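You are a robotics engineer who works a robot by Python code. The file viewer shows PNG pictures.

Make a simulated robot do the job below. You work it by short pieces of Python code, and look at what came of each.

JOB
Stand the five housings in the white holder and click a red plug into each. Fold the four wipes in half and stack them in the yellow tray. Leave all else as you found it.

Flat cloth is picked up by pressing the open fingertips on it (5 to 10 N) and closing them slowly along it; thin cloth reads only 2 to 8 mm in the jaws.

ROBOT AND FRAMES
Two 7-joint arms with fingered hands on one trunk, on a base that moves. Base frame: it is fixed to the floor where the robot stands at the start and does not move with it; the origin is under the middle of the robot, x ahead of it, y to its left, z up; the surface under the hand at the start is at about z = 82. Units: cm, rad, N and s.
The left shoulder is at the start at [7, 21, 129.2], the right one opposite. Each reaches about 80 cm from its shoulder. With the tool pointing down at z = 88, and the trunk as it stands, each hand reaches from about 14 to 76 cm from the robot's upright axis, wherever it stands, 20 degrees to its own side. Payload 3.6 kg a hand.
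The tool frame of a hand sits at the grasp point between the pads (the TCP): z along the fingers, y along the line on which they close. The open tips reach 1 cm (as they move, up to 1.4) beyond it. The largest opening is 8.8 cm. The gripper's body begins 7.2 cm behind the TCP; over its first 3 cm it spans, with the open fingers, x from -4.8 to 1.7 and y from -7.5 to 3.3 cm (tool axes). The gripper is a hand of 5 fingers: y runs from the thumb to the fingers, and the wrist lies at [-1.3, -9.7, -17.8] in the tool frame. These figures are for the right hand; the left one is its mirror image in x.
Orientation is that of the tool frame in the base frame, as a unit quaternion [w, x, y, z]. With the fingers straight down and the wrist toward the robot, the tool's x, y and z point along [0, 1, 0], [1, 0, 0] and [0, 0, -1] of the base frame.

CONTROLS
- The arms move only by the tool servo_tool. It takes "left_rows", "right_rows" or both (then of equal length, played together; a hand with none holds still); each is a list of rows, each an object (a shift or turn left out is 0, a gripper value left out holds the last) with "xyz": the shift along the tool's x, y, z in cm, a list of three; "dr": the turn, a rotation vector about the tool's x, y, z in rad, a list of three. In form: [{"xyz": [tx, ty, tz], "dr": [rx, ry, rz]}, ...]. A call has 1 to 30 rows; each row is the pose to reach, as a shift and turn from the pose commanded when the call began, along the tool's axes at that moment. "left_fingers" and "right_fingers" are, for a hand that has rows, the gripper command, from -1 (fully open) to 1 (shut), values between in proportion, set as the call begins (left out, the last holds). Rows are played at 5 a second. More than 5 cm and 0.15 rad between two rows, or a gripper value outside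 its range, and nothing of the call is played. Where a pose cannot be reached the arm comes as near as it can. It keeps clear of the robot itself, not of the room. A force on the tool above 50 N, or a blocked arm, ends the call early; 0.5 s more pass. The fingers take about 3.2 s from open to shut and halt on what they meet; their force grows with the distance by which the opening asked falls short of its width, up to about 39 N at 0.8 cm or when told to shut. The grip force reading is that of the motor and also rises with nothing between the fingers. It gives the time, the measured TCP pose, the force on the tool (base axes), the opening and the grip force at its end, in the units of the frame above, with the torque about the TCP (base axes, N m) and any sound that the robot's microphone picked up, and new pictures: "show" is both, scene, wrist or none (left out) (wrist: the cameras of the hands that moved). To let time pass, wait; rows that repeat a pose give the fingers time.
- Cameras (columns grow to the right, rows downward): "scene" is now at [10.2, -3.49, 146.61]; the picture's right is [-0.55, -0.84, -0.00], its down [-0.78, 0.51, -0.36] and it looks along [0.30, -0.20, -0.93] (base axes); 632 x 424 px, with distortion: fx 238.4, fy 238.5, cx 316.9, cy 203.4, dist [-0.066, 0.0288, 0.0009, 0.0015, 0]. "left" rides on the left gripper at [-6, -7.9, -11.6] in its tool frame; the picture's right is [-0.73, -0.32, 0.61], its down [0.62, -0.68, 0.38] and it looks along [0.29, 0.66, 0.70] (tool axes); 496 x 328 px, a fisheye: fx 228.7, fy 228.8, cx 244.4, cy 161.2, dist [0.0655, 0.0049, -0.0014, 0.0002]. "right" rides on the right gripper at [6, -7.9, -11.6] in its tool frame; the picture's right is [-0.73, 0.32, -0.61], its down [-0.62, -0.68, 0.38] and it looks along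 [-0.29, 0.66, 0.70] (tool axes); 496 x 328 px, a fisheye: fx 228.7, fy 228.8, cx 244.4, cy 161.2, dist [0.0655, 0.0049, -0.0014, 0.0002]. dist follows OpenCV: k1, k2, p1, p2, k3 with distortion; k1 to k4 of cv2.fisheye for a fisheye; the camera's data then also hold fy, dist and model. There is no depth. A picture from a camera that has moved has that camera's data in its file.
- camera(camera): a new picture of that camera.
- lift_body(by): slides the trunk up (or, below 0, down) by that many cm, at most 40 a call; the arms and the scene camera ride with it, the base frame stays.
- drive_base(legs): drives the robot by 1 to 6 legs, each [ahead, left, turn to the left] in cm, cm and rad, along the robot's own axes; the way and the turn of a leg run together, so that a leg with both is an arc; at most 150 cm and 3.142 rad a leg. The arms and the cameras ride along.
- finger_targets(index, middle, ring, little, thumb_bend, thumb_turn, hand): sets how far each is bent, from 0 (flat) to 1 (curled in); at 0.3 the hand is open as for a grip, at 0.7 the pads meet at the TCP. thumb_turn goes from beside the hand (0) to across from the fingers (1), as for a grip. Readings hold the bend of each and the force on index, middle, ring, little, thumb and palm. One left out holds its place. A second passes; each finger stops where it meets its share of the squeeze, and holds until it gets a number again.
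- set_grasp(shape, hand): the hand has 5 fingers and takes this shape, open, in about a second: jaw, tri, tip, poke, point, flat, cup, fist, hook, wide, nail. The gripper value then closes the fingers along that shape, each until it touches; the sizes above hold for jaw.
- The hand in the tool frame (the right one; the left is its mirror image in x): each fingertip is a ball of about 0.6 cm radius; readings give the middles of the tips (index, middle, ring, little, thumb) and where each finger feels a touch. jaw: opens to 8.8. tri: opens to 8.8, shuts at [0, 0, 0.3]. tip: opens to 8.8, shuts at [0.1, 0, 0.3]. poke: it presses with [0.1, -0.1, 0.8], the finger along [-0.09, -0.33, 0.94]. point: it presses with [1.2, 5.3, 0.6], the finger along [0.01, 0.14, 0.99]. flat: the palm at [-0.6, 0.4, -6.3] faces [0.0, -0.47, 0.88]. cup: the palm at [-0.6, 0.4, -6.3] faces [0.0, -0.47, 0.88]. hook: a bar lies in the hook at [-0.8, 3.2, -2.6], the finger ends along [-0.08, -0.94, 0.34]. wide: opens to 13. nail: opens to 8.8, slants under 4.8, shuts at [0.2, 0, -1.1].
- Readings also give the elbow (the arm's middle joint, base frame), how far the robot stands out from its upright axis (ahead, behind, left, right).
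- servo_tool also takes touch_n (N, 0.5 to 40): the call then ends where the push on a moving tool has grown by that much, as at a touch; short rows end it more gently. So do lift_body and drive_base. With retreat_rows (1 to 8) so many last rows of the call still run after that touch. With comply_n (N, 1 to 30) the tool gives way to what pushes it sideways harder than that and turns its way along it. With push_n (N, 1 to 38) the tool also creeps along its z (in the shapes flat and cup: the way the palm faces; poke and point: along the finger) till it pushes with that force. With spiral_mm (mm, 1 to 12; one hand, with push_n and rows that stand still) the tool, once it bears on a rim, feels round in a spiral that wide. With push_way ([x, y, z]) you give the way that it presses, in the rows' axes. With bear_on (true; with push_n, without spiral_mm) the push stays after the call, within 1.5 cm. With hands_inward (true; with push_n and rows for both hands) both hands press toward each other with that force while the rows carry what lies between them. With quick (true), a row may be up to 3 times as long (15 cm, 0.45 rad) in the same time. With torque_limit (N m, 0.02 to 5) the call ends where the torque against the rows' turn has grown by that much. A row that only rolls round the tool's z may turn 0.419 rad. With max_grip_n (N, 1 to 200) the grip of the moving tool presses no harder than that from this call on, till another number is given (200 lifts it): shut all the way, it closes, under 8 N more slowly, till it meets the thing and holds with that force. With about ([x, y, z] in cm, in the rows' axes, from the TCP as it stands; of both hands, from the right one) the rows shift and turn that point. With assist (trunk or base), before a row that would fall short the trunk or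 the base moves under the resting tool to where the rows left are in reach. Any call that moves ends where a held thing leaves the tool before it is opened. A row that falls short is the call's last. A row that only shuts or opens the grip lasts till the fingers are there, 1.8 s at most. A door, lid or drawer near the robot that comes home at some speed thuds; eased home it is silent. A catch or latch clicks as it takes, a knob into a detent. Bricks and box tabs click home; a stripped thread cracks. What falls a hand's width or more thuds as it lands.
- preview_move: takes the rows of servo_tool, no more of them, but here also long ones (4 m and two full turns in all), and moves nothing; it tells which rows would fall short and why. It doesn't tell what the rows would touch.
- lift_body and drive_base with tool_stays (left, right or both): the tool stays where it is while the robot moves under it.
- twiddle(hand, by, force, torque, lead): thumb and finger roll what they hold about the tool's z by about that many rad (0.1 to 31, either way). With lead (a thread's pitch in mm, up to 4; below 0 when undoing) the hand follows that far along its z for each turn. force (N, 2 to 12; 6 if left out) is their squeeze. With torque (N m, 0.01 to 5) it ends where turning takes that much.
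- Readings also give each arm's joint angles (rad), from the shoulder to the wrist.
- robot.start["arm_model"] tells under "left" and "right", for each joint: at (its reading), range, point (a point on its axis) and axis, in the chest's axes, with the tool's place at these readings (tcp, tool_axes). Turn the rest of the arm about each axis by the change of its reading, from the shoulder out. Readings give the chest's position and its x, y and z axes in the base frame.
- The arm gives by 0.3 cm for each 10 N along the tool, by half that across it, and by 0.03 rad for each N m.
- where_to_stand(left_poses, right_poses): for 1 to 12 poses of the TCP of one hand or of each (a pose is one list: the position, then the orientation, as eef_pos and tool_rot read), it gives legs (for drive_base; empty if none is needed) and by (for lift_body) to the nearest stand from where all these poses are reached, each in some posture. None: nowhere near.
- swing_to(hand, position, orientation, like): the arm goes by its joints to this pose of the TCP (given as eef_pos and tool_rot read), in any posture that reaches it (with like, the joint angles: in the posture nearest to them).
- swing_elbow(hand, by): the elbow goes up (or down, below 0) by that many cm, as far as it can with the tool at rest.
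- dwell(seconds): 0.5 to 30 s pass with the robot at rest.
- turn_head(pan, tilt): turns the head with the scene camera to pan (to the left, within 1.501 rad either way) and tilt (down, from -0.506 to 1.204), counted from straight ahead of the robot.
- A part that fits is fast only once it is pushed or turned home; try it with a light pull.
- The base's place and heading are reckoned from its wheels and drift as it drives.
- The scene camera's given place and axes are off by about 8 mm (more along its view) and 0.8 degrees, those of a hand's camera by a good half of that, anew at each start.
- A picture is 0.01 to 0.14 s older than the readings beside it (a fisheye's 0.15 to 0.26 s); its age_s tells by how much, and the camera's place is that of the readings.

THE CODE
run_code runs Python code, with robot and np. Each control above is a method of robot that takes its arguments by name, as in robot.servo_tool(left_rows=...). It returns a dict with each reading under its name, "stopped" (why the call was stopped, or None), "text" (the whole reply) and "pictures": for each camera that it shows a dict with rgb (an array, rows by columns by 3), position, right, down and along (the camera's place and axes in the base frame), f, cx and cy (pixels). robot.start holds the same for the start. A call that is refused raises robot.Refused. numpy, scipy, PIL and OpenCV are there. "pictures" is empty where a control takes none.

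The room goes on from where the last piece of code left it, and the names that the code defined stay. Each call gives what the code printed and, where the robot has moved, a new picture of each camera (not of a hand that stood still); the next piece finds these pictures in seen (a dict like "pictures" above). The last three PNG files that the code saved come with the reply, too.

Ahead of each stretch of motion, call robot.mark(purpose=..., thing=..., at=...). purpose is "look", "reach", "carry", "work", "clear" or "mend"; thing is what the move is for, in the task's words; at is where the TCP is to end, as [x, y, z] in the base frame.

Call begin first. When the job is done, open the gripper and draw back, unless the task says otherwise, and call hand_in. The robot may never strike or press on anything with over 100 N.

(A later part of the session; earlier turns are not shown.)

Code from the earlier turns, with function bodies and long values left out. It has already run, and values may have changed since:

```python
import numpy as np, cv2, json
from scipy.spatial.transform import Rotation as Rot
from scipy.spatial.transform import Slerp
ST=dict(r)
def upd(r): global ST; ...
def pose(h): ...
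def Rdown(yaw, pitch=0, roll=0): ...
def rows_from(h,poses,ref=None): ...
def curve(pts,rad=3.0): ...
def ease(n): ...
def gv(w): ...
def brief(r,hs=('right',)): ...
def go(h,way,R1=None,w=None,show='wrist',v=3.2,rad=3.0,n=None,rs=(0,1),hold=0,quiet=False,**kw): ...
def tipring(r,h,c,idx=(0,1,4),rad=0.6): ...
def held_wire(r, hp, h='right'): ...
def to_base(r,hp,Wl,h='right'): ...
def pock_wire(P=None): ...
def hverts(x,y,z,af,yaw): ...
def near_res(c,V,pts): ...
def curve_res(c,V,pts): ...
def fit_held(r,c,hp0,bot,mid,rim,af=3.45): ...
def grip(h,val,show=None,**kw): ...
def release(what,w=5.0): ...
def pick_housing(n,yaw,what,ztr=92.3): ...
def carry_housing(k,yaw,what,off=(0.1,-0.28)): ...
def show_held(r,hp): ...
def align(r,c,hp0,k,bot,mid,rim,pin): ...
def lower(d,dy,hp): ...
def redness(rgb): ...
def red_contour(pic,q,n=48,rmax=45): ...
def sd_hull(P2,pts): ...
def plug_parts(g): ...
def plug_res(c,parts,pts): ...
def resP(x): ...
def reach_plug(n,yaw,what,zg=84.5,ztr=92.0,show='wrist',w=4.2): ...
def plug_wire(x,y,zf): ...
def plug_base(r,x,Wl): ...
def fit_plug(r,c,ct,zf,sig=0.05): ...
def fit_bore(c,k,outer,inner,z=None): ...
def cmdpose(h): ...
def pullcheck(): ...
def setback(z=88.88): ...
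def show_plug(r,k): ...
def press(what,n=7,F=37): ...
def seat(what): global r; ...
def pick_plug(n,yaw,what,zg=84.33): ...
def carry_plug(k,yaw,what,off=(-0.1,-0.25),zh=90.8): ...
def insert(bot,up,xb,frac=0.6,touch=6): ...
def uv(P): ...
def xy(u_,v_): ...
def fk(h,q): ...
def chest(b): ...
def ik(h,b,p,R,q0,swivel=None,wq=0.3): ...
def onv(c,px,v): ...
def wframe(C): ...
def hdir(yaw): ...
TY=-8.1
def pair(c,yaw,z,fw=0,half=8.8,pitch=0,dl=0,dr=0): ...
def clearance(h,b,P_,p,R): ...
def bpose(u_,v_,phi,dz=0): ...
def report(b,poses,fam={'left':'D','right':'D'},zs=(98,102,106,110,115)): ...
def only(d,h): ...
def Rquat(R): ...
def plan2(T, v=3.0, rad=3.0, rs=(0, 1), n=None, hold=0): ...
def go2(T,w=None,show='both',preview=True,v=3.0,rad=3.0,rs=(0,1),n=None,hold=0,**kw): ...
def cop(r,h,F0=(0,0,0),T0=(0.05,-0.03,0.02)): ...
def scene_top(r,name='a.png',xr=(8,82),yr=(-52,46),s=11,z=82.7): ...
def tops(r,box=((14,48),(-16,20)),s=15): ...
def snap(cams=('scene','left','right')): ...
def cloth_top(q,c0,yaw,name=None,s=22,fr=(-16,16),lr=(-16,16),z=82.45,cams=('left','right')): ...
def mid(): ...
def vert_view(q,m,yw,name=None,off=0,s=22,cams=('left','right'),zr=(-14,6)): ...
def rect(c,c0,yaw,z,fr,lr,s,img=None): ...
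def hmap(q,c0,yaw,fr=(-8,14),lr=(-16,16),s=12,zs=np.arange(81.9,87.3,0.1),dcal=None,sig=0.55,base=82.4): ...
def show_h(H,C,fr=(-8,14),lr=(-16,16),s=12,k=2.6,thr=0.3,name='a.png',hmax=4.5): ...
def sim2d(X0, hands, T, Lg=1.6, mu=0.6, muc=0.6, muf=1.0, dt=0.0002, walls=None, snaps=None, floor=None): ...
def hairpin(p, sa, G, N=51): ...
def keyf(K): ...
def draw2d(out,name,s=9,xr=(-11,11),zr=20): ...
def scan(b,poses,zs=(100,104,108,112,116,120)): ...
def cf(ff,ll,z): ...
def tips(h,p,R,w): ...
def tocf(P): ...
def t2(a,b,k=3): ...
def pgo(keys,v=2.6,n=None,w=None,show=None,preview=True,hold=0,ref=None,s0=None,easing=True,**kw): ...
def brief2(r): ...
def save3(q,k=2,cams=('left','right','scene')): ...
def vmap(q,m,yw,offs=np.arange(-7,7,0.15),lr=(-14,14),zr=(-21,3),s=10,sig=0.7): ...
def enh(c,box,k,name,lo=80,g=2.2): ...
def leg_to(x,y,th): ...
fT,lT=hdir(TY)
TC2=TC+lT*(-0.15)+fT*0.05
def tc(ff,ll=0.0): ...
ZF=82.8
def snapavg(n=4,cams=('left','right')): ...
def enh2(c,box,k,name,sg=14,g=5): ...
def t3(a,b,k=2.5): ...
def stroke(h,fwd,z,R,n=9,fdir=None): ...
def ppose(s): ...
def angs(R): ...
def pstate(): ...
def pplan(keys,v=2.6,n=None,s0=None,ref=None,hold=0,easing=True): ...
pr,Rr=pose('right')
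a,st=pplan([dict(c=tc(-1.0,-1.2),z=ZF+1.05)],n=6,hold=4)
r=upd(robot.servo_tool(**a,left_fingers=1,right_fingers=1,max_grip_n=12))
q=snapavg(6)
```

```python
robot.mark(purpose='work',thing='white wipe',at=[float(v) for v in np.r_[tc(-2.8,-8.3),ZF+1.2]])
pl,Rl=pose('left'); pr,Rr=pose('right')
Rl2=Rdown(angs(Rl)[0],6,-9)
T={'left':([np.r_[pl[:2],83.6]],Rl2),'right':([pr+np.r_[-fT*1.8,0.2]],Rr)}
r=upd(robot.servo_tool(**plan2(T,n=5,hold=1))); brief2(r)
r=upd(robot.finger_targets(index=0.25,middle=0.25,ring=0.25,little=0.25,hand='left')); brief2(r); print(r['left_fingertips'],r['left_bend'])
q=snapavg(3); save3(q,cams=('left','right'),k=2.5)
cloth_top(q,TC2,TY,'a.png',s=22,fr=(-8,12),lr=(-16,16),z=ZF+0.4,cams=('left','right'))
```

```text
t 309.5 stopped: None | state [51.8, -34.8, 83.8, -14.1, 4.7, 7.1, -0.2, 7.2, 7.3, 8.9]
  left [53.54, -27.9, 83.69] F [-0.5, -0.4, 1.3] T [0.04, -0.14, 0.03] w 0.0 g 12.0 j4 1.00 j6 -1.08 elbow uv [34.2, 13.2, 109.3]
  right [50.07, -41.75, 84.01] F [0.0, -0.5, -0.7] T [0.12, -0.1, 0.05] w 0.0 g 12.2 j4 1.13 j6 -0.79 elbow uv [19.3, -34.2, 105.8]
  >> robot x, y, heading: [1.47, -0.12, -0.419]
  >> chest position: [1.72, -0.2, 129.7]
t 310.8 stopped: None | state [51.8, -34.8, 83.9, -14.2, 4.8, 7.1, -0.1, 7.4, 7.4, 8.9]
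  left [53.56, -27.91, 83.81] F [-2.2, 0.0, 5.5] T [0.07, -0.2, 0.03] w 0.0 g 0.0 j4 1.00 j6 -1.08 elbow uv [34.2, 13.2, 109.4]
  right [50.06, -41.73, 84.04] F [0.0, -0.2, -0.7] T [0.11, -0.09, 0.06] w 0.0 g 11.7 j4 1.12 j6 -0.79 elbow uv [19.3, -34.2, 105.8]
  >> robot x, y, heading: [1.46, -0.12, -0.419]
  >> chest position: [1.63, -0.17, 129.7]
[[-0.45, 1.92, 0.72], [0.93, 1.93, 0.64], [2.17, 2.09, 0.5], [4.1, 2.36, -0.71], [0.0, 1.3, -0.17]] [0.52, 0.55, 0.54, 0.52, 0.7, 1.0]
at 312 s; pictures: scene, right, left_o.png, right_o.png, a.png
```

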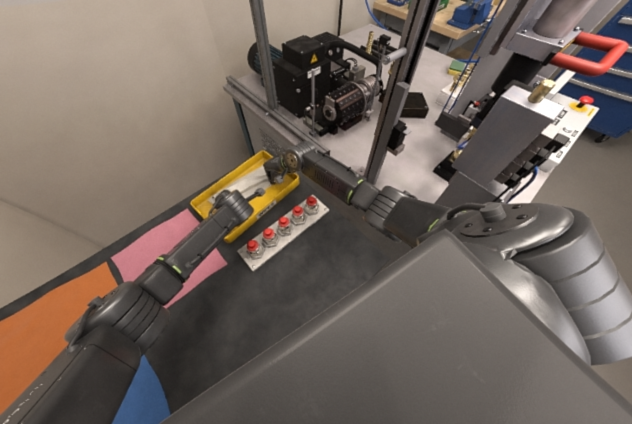

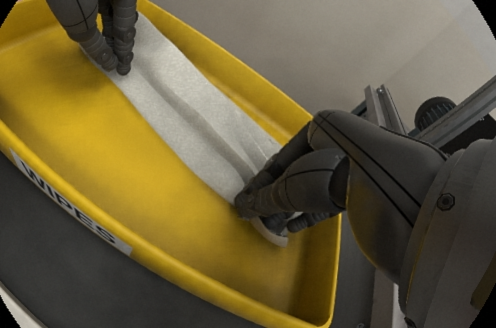

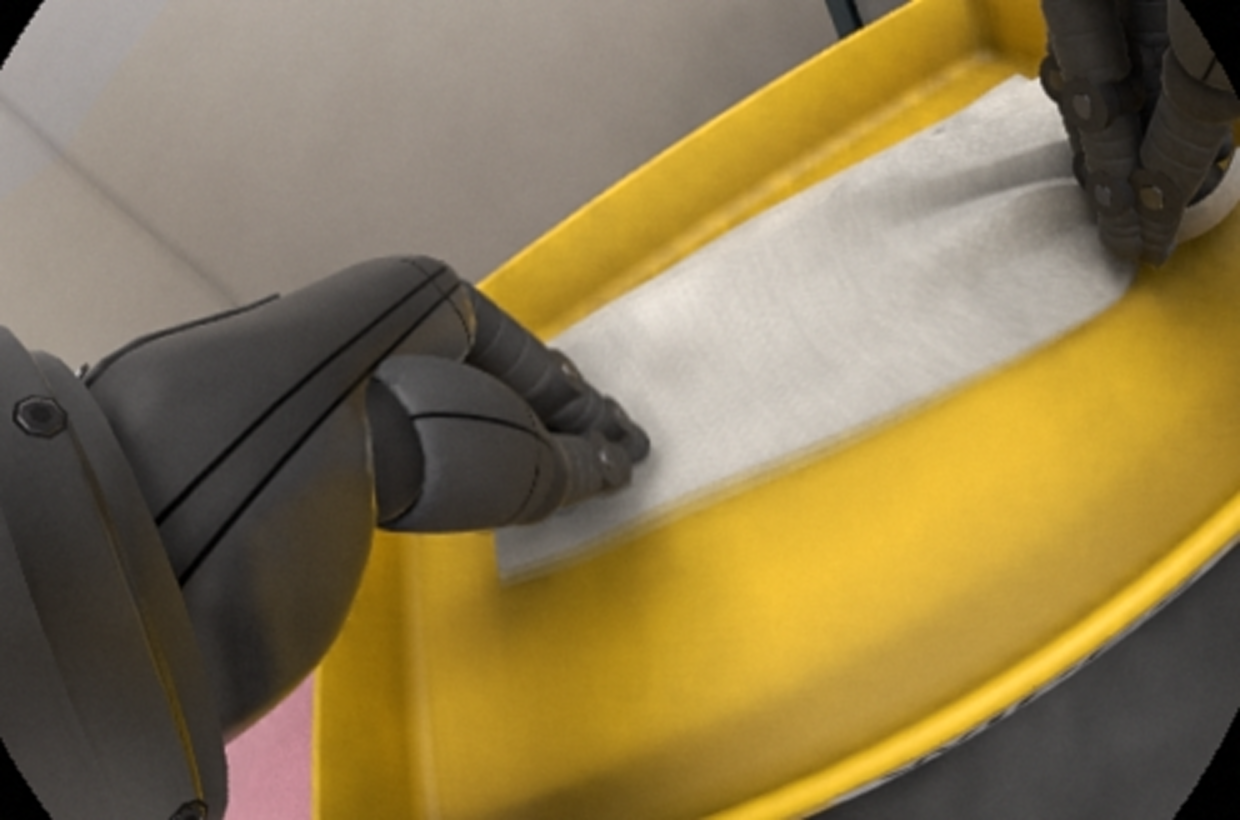

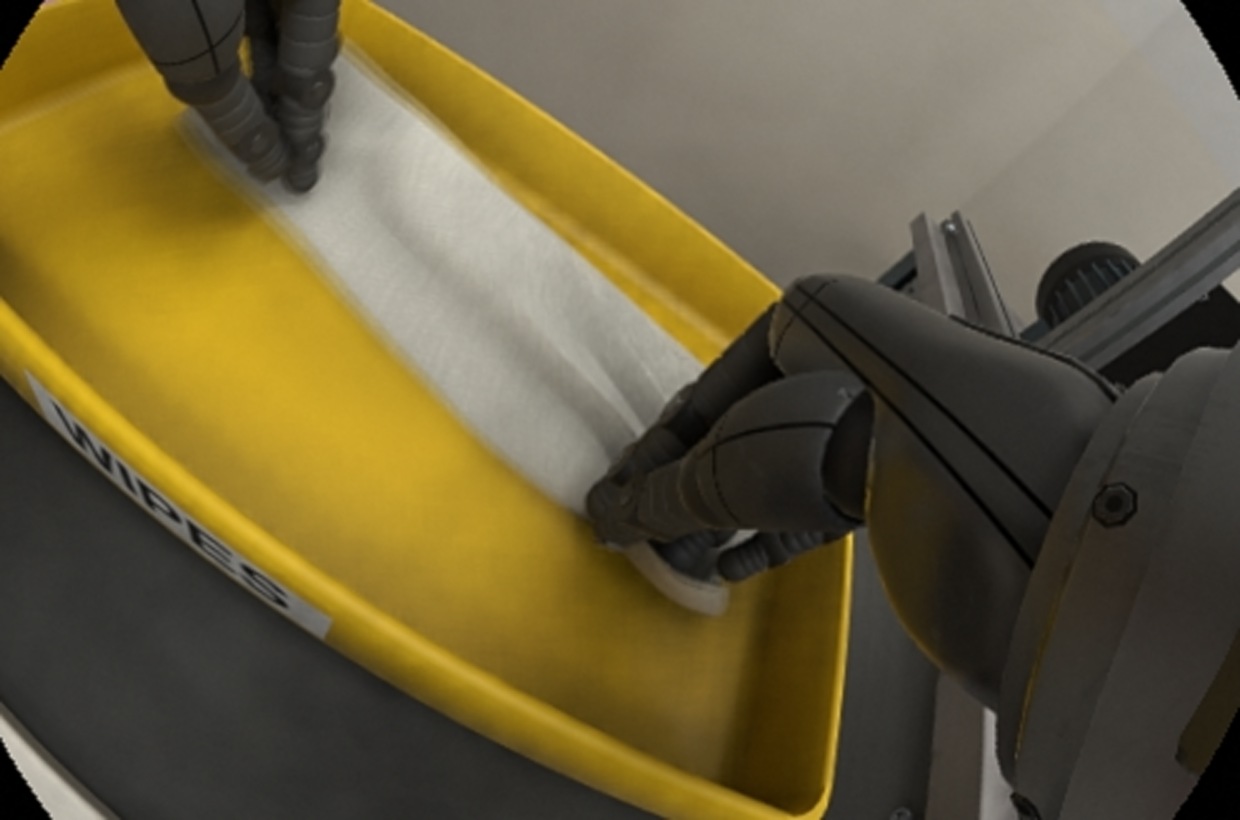

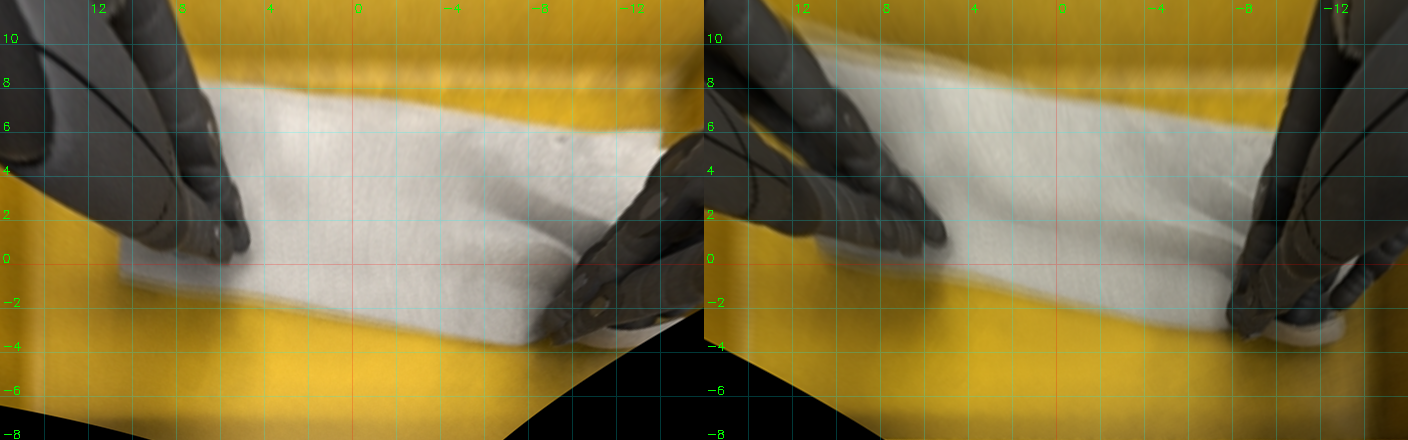

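```python
r=upd(robot.servo_tool(left_rows=[{'xyz':[0,-0.1*i,0.012*i]} for i in range(1,8)],left_fingers=1)); brief2(r); print(r['left_fingertips'],r['left_bend'])
q=snapavg(1); save3(q,cams=('left','right'),k=2.5)
cloth_top(q,TC2,TY,'a.png',s=22,fr=(-8,12),lr=(-16,16),z=ZF+0.4,cams=('left','right'))
```

```text
t 314.8 stopped: None | state [51.5, -34.8, 83.7, -11.6, 4.7, 7.1, -0.3, 4.8, 4.8, 8.9]
  left [52.96, -27.83, 83.45] F [-0.3, 0.6, 1.6] T [-0.02, -0.03, 0.0] w 2.16 g 0.0 j4 1.02 j6 -1.10 elbow uv [34.0, 13.4, 109.1]
  right [50.09, -41.76, 84.01] F [0.0, -0.6, -0.8] T [0.1, -0.06, 0.06] w 0.0 g 12.0 j4 1.12 j6 -0.79 elbow uv [19.3, -34.2, 105.8]
  >> robot x, y, heading: [1.47, -0.12, -0.419]
  >> chest position: [1.74, -0.21, 129.7]
[[-0.49, 4.75, 0.27], [0.89, 2.27, 0.38], [2.27, 2.2, -0.02], [3.63, 3.57, -1.02], [0.02, 0.09, 0.26]] [0.32, 0.54, 0.56, 0.44, 0.73, 1.0]
at 315 s; pictures: scene, left, left_o.png, right_o.png, a.png
```

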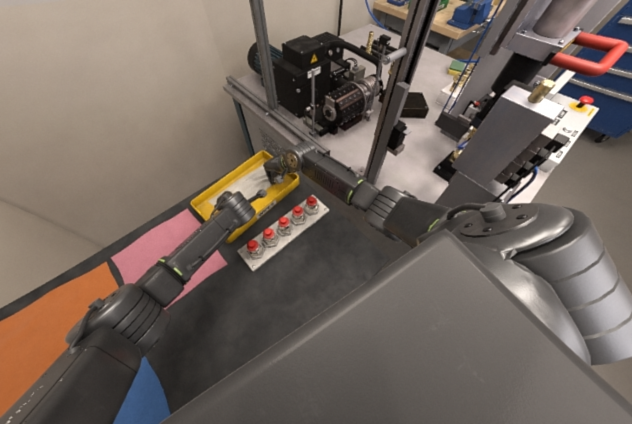

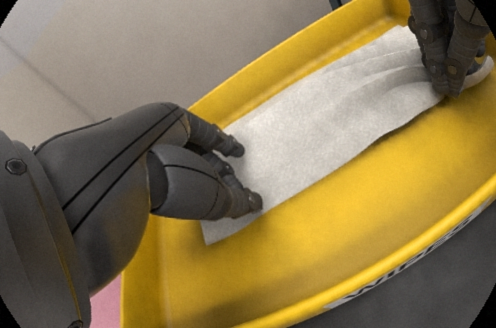

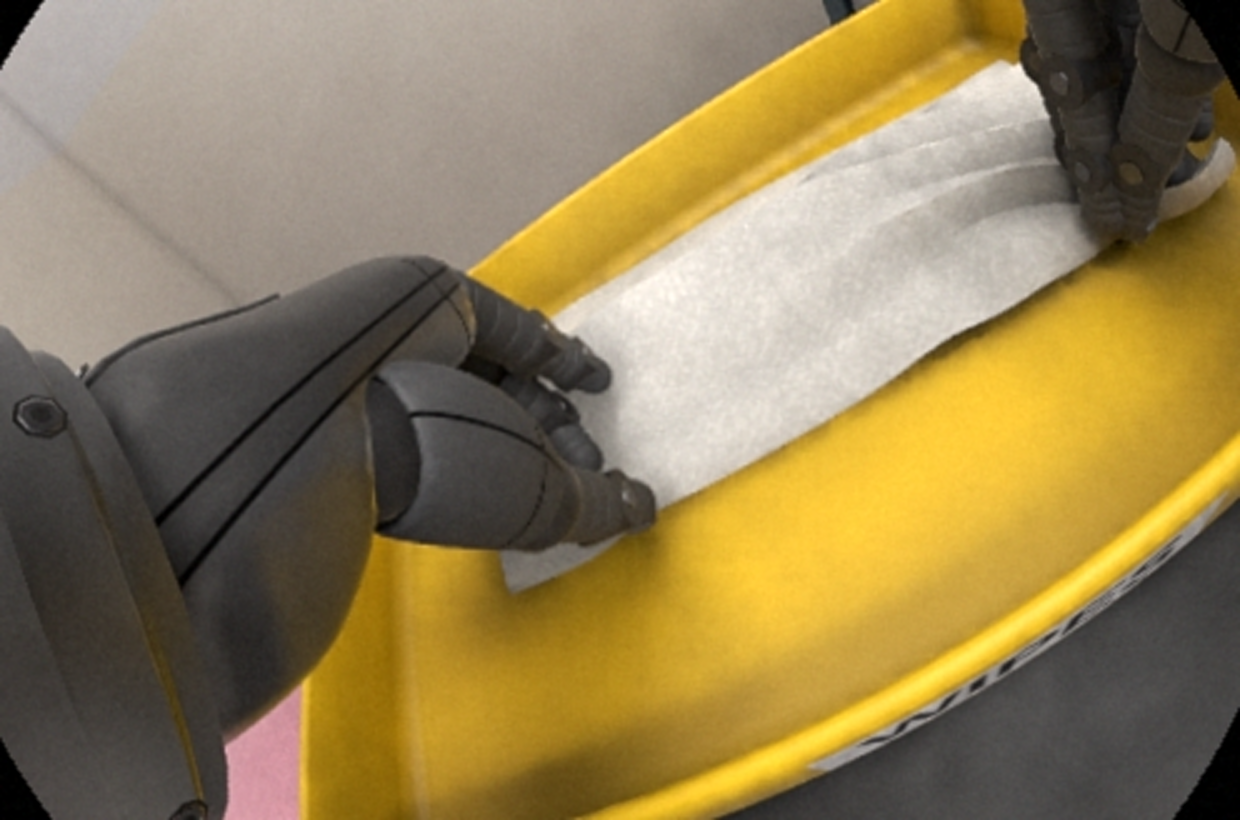

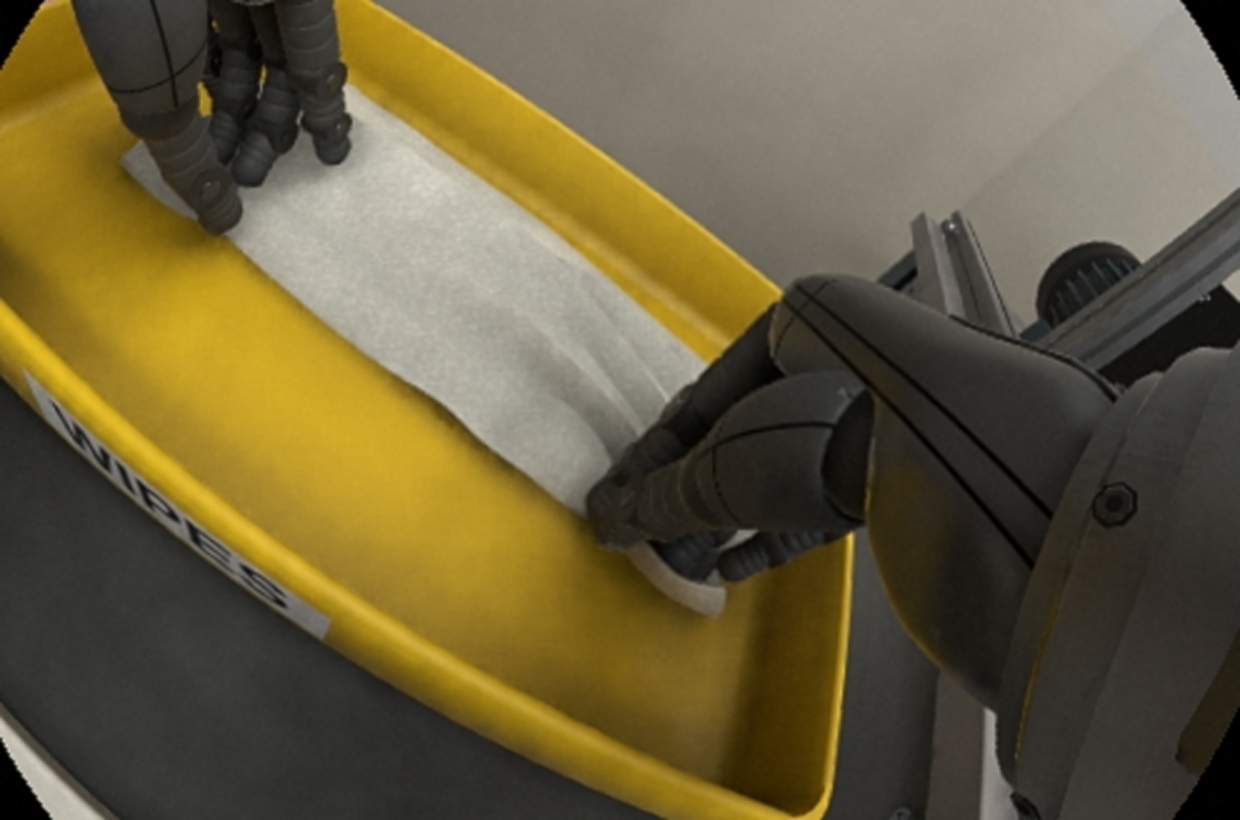

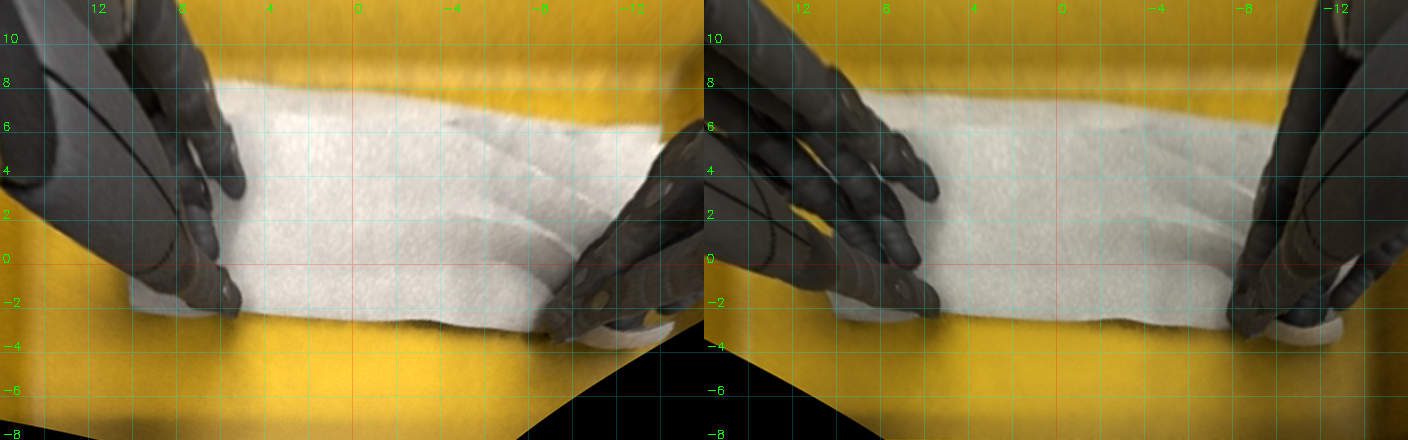

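```python
robot.mark(purpose='carry',thing='white wipe',at=[float(v) for v in np.r_[tc(-3.8,-7.3),ZF+1.2]])
ref={h:cmdpose(h) for h in ('left','right')}; a={}
for h,d in (('left',np.r_[-fT*2.0+lT*1.0,-0.05]),('right',np.r_[-fT*0.9+lT*1.0,0.0])):
    p,R=ref[h]; a[h+'_rows']=rows_from(h,[(p+d*e,R) for e in ease(5)],ref[h])
r=upd(robot.servo_tool(**a)); brief2(r); print(r['left_fingertips'])
q=snapavg(1); save3(q,cams=('left','right'),k=2)
cloth_top(q,TC2,TY,'a.png',s=22,fr=(-8,12),lr=(-16,16),z=ZF+0.4,cams=('left','right'))
```

```text
t 317.4 stopped: None | state [50.2, -33.6, 83.8, -7.1, 4.7, 7.1, -0.2, 0.3, 0.3, 9.0]
  left [51.11, -26.58, 83.61] F [0.7, -0.4, 5.7] T [0.11, -0.07, 0.03] w 0.92 g 10.9 j4 1.15 j6 -1.17 elbow uv [33.6, 15.1, 108.2]
  right [49.37, -40.62, 84.05] F [-0.1, -0.7, -0.9] T [0.1, -0.09, 0.04] w 0.0 g 11.8 j4 1.19 j6 -0.80 elbow uv [18.3, -34.2, 105.3]
  >> robot x, y, heading: [1.47, -0.12, -0.419]
  >> chest position: [1.7, -0.17, 129.7]
[[-0.53, 4.04, 0.48], [0.9, -0.31, 0.24], [2.29, 0.56, 0.03], [3.6, 2.54, -1.07], [-0.05, 0.3, 0.24]]
at 318 s; pictures: scene, right, left, left_o.png, right_o.png, a.png
```

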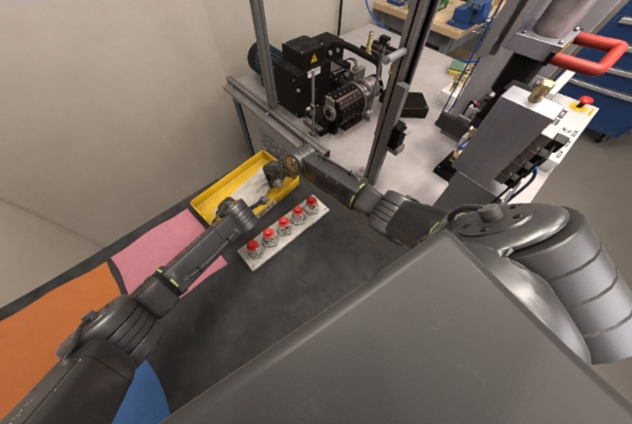

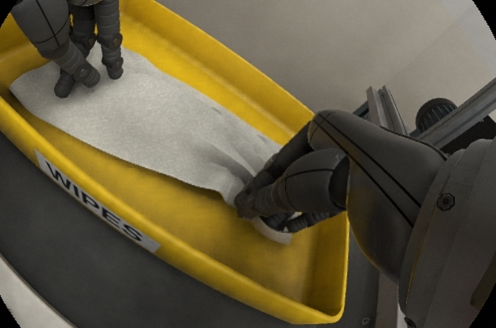

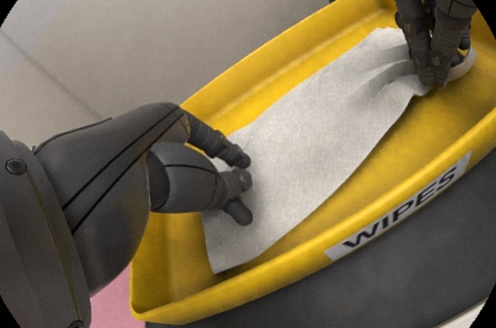

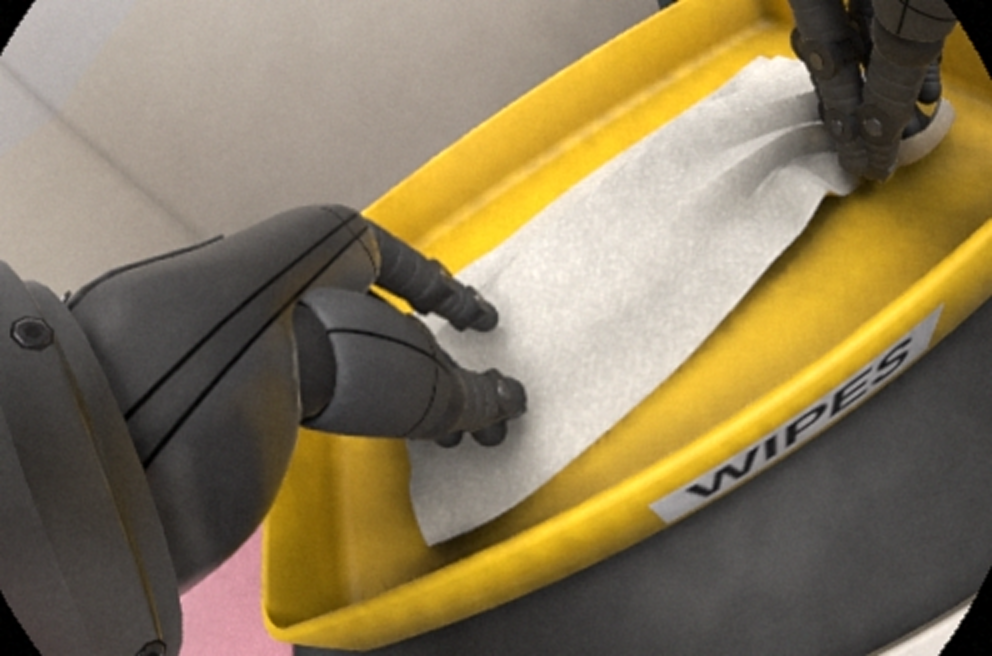

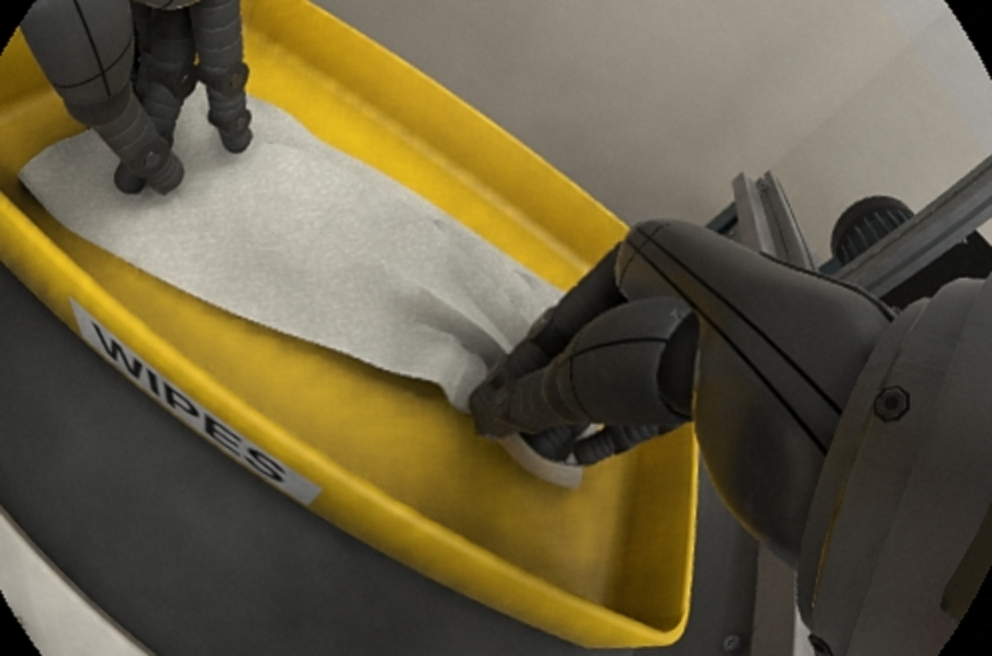

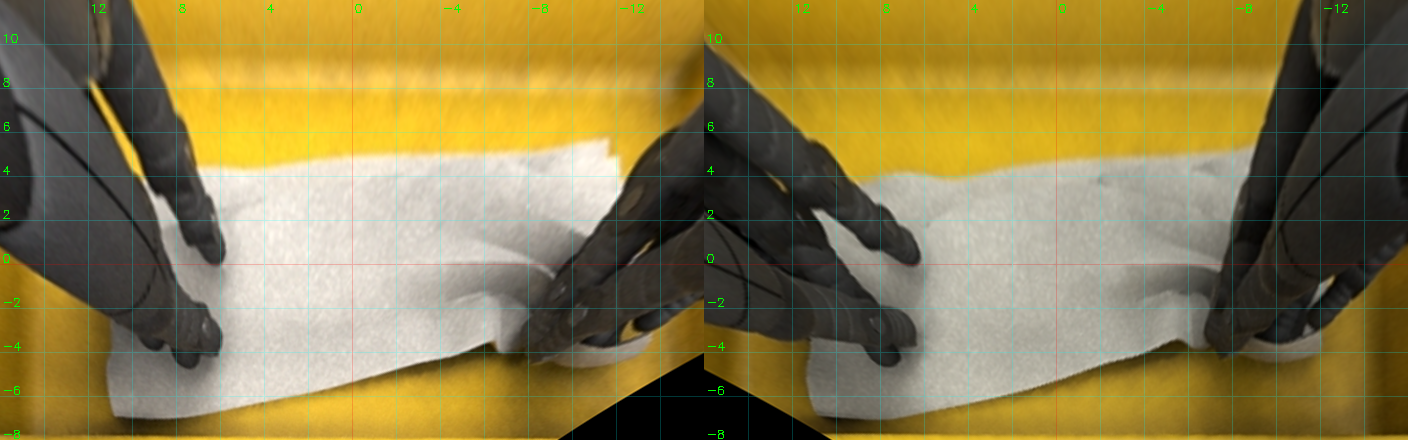

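```python
robot.mark(purpose='clear',thing='white wipe',at=[float(v) for v in np.r_[tc(-1,-5),ZF+8]])
pl,Rl=pose('left'); pr,Rr=pose('right')
S1=ppose(np.r_[tc(-1,2),ZF+8,TY,8,8.0,0,0,0,6])
L=[(pl+[0,0,z],Rl) for z in (0.8,1.8,2.8,3.6,4.2)]
Rr_=[(pr+np.r_[-fT*b,z],Rr) for b,z in ((0.2,0.1),(0.5,0.3),(0.7,1.0),(0.6,2.2),(0.3,3.6))]
for ps,h in ((L,'left'),(Rr_,'right')):
    p0,R0=ps[-1]; p1,R1=S1[h]; sl=Slerp([0,1],Rot.from_matrix([R0,R1]))
    ps+=[(p0+(p1-p0)*e,sl(e).as_matrix()) for e in (0.25,0.55,0.8,0.95,1)]
a={'left_rows':rows_from('left',L,cmdpose('left')),'right_rows':rows_from('right',Rr_)}
print(robot.preview_move(**a)['text'][:40])
r=upd(robot.servo_tool(**a,left_fingers=-1,right_fingers=-1)); brief2(r)
q=snapavg(4); save3(q,cams=('left','right'),k=2.5)
cloth_top(q,TC2,TY,'a.png',s=22,fr=(-10,10),lr=(-16,16),z=ZF+0.4,cams=('left','right'))
```

```text
every row is in reach
left fingertips at
t 320.9 stopped: None | state [53.1, -31.7, 90.7, -7.1, 7.8, 8.0, -0.1, -0.6, -0.8, 6.1]
  left [54.08, -23.76, 90.63] F [-0.9, -0.8, 0.0] T [0.09, -0.09, 0.08] w 8.21 g 0.0 j4 1.41 j6 -1.34 elbow uv [36.0, 19.2, 110.3]
  right [52.09, -39.72, 90.73] F [-0.3, -0.7, -1.3] T [0.08, -0.13, 0.04] w 8.42 g 0.0 j4 1.37 j6 -0.91 elbow uv [19.2, -34.3, 105.8]
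  >> robot x, y, heading: [1.46, -0.12, -0.419]
  >> chest position: [1.77, -0.19, 129.7]
at 321 s; pictures: scene, right, left, left_o.png, right_o.png, a.png
```

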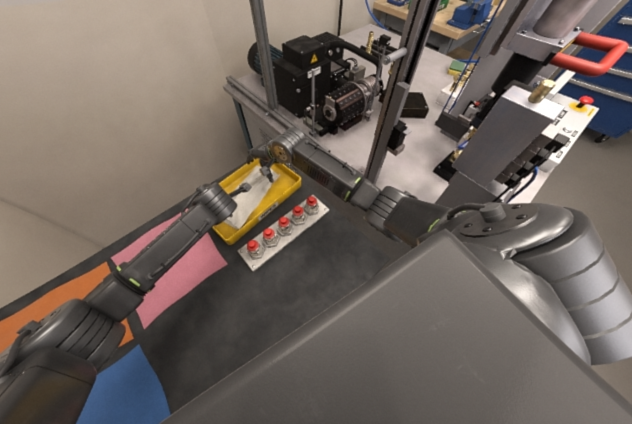

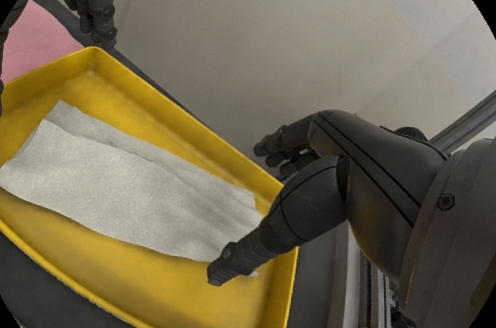

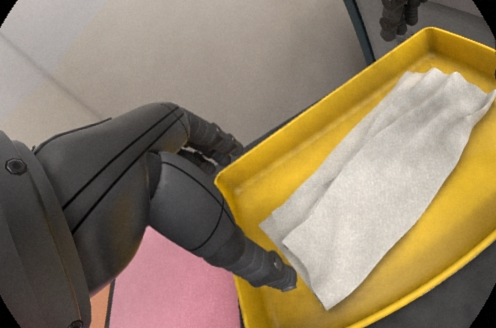

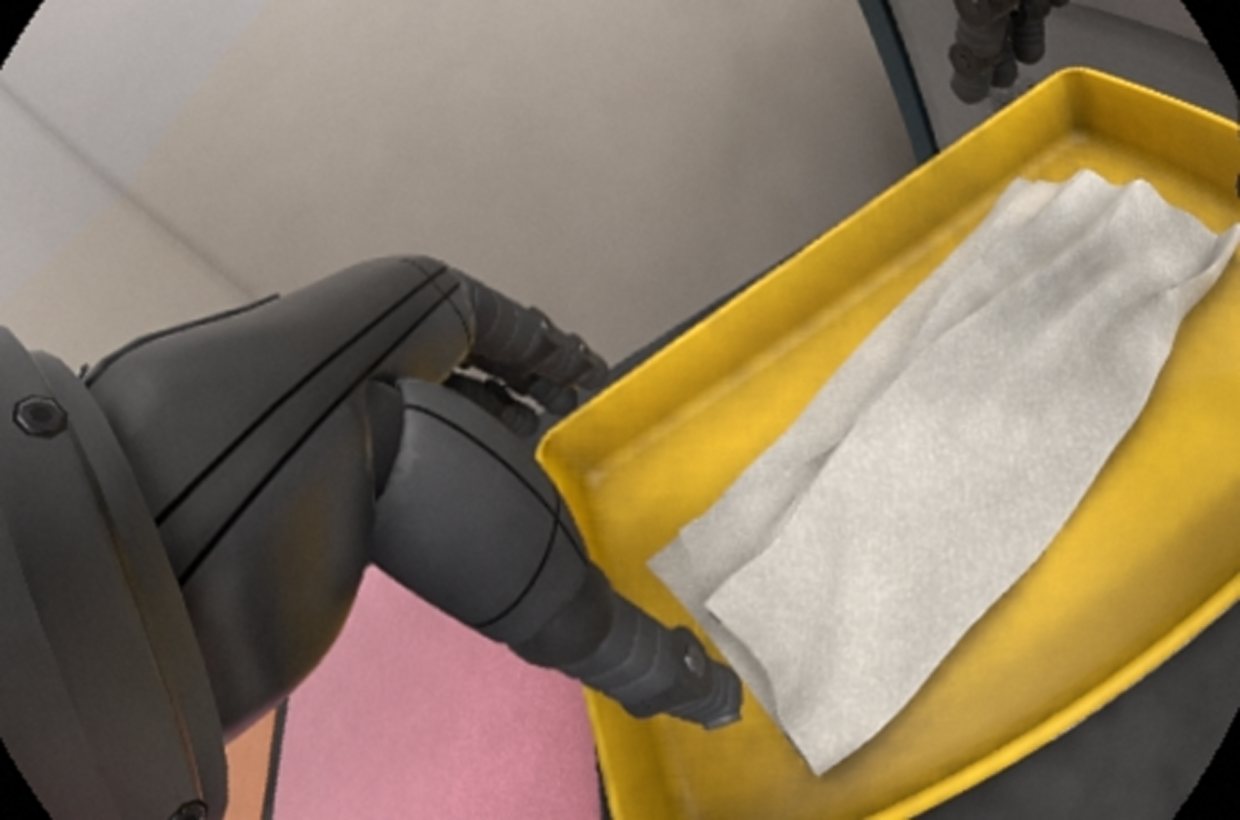

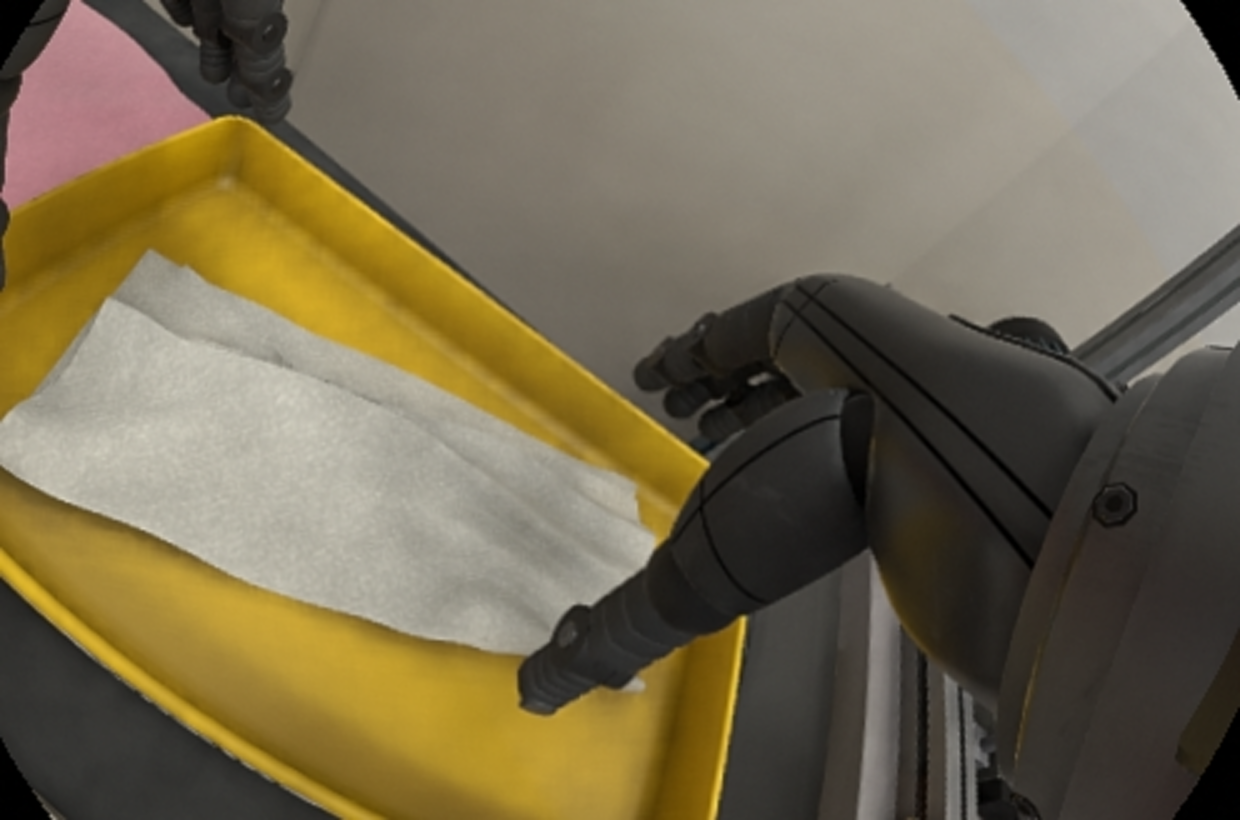

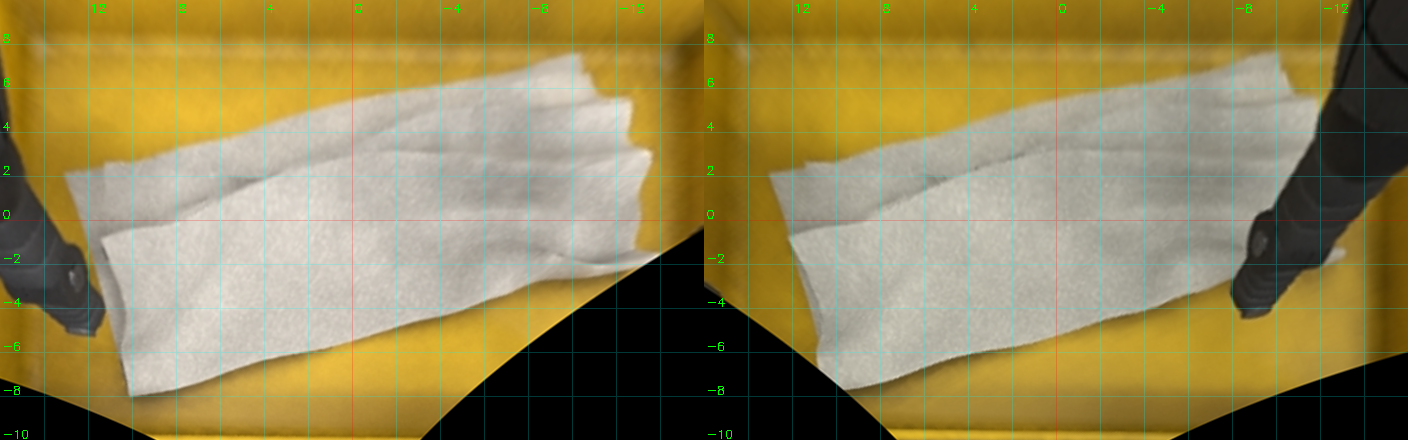

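```python
CW=tc(0.1,0.6); YWH=TY+13; fw_,lw_=hdir(YWH)
robot.mark(purpose='work',thing='white wipe',at=[float(v) for v in np.r_[CW-lw_*7.3,ZF+0.8]])
K=[dict(c=CW+fw_*1.0-lw_*0.2,z=ZF+5.2,yaw=YWH,pitch=5,half=7.1,roll=9,ol=0,or_=0,dz=0),dict(z=ZF+3.4,pitch=3.3)]
r=pgo(K,v=1.5,w=3.6)
q=snapavg(4); save3(q,cams=('left','right'),k=2.5)
cloth_top(q,CW,YWH,'a.png',s=22,fr=(-10,10),lr=(-16,16),z=ZF+0.4,cams=('left','right'))
```

```text
t 323.0 stopped: None | state [55.2, -33.5, 86.2, 5.4, 3.3, 7.1, -0.0, -0.7, -0.4, 8.9]
  left [54.49, -26.48, 86.21] F [-0.7, 0.3, 0.2] T [0.0, -0.06, 0.03] w 3.64 g 0.1 j4 1.06 j6 -1.28 elbow uv [34.6, 13.3, 109.7]
  right [55.81, -40.53, 86.22] F [-0.5, -0.8, -0.9] T [0.11, -0.12, 0.02] w 3.56 g 0.0 j4 0.73 j6 -0.83 elbow uv [26.3, -31.2, 110.2]
  >> robot x, y, heading: [1.47, -0.12, -0.419]
  >> chest position: [1.81, -0.21, 129.67]
at 323 s; pictures: scene, right, left, left_o.png, right_o.png, a.png
```

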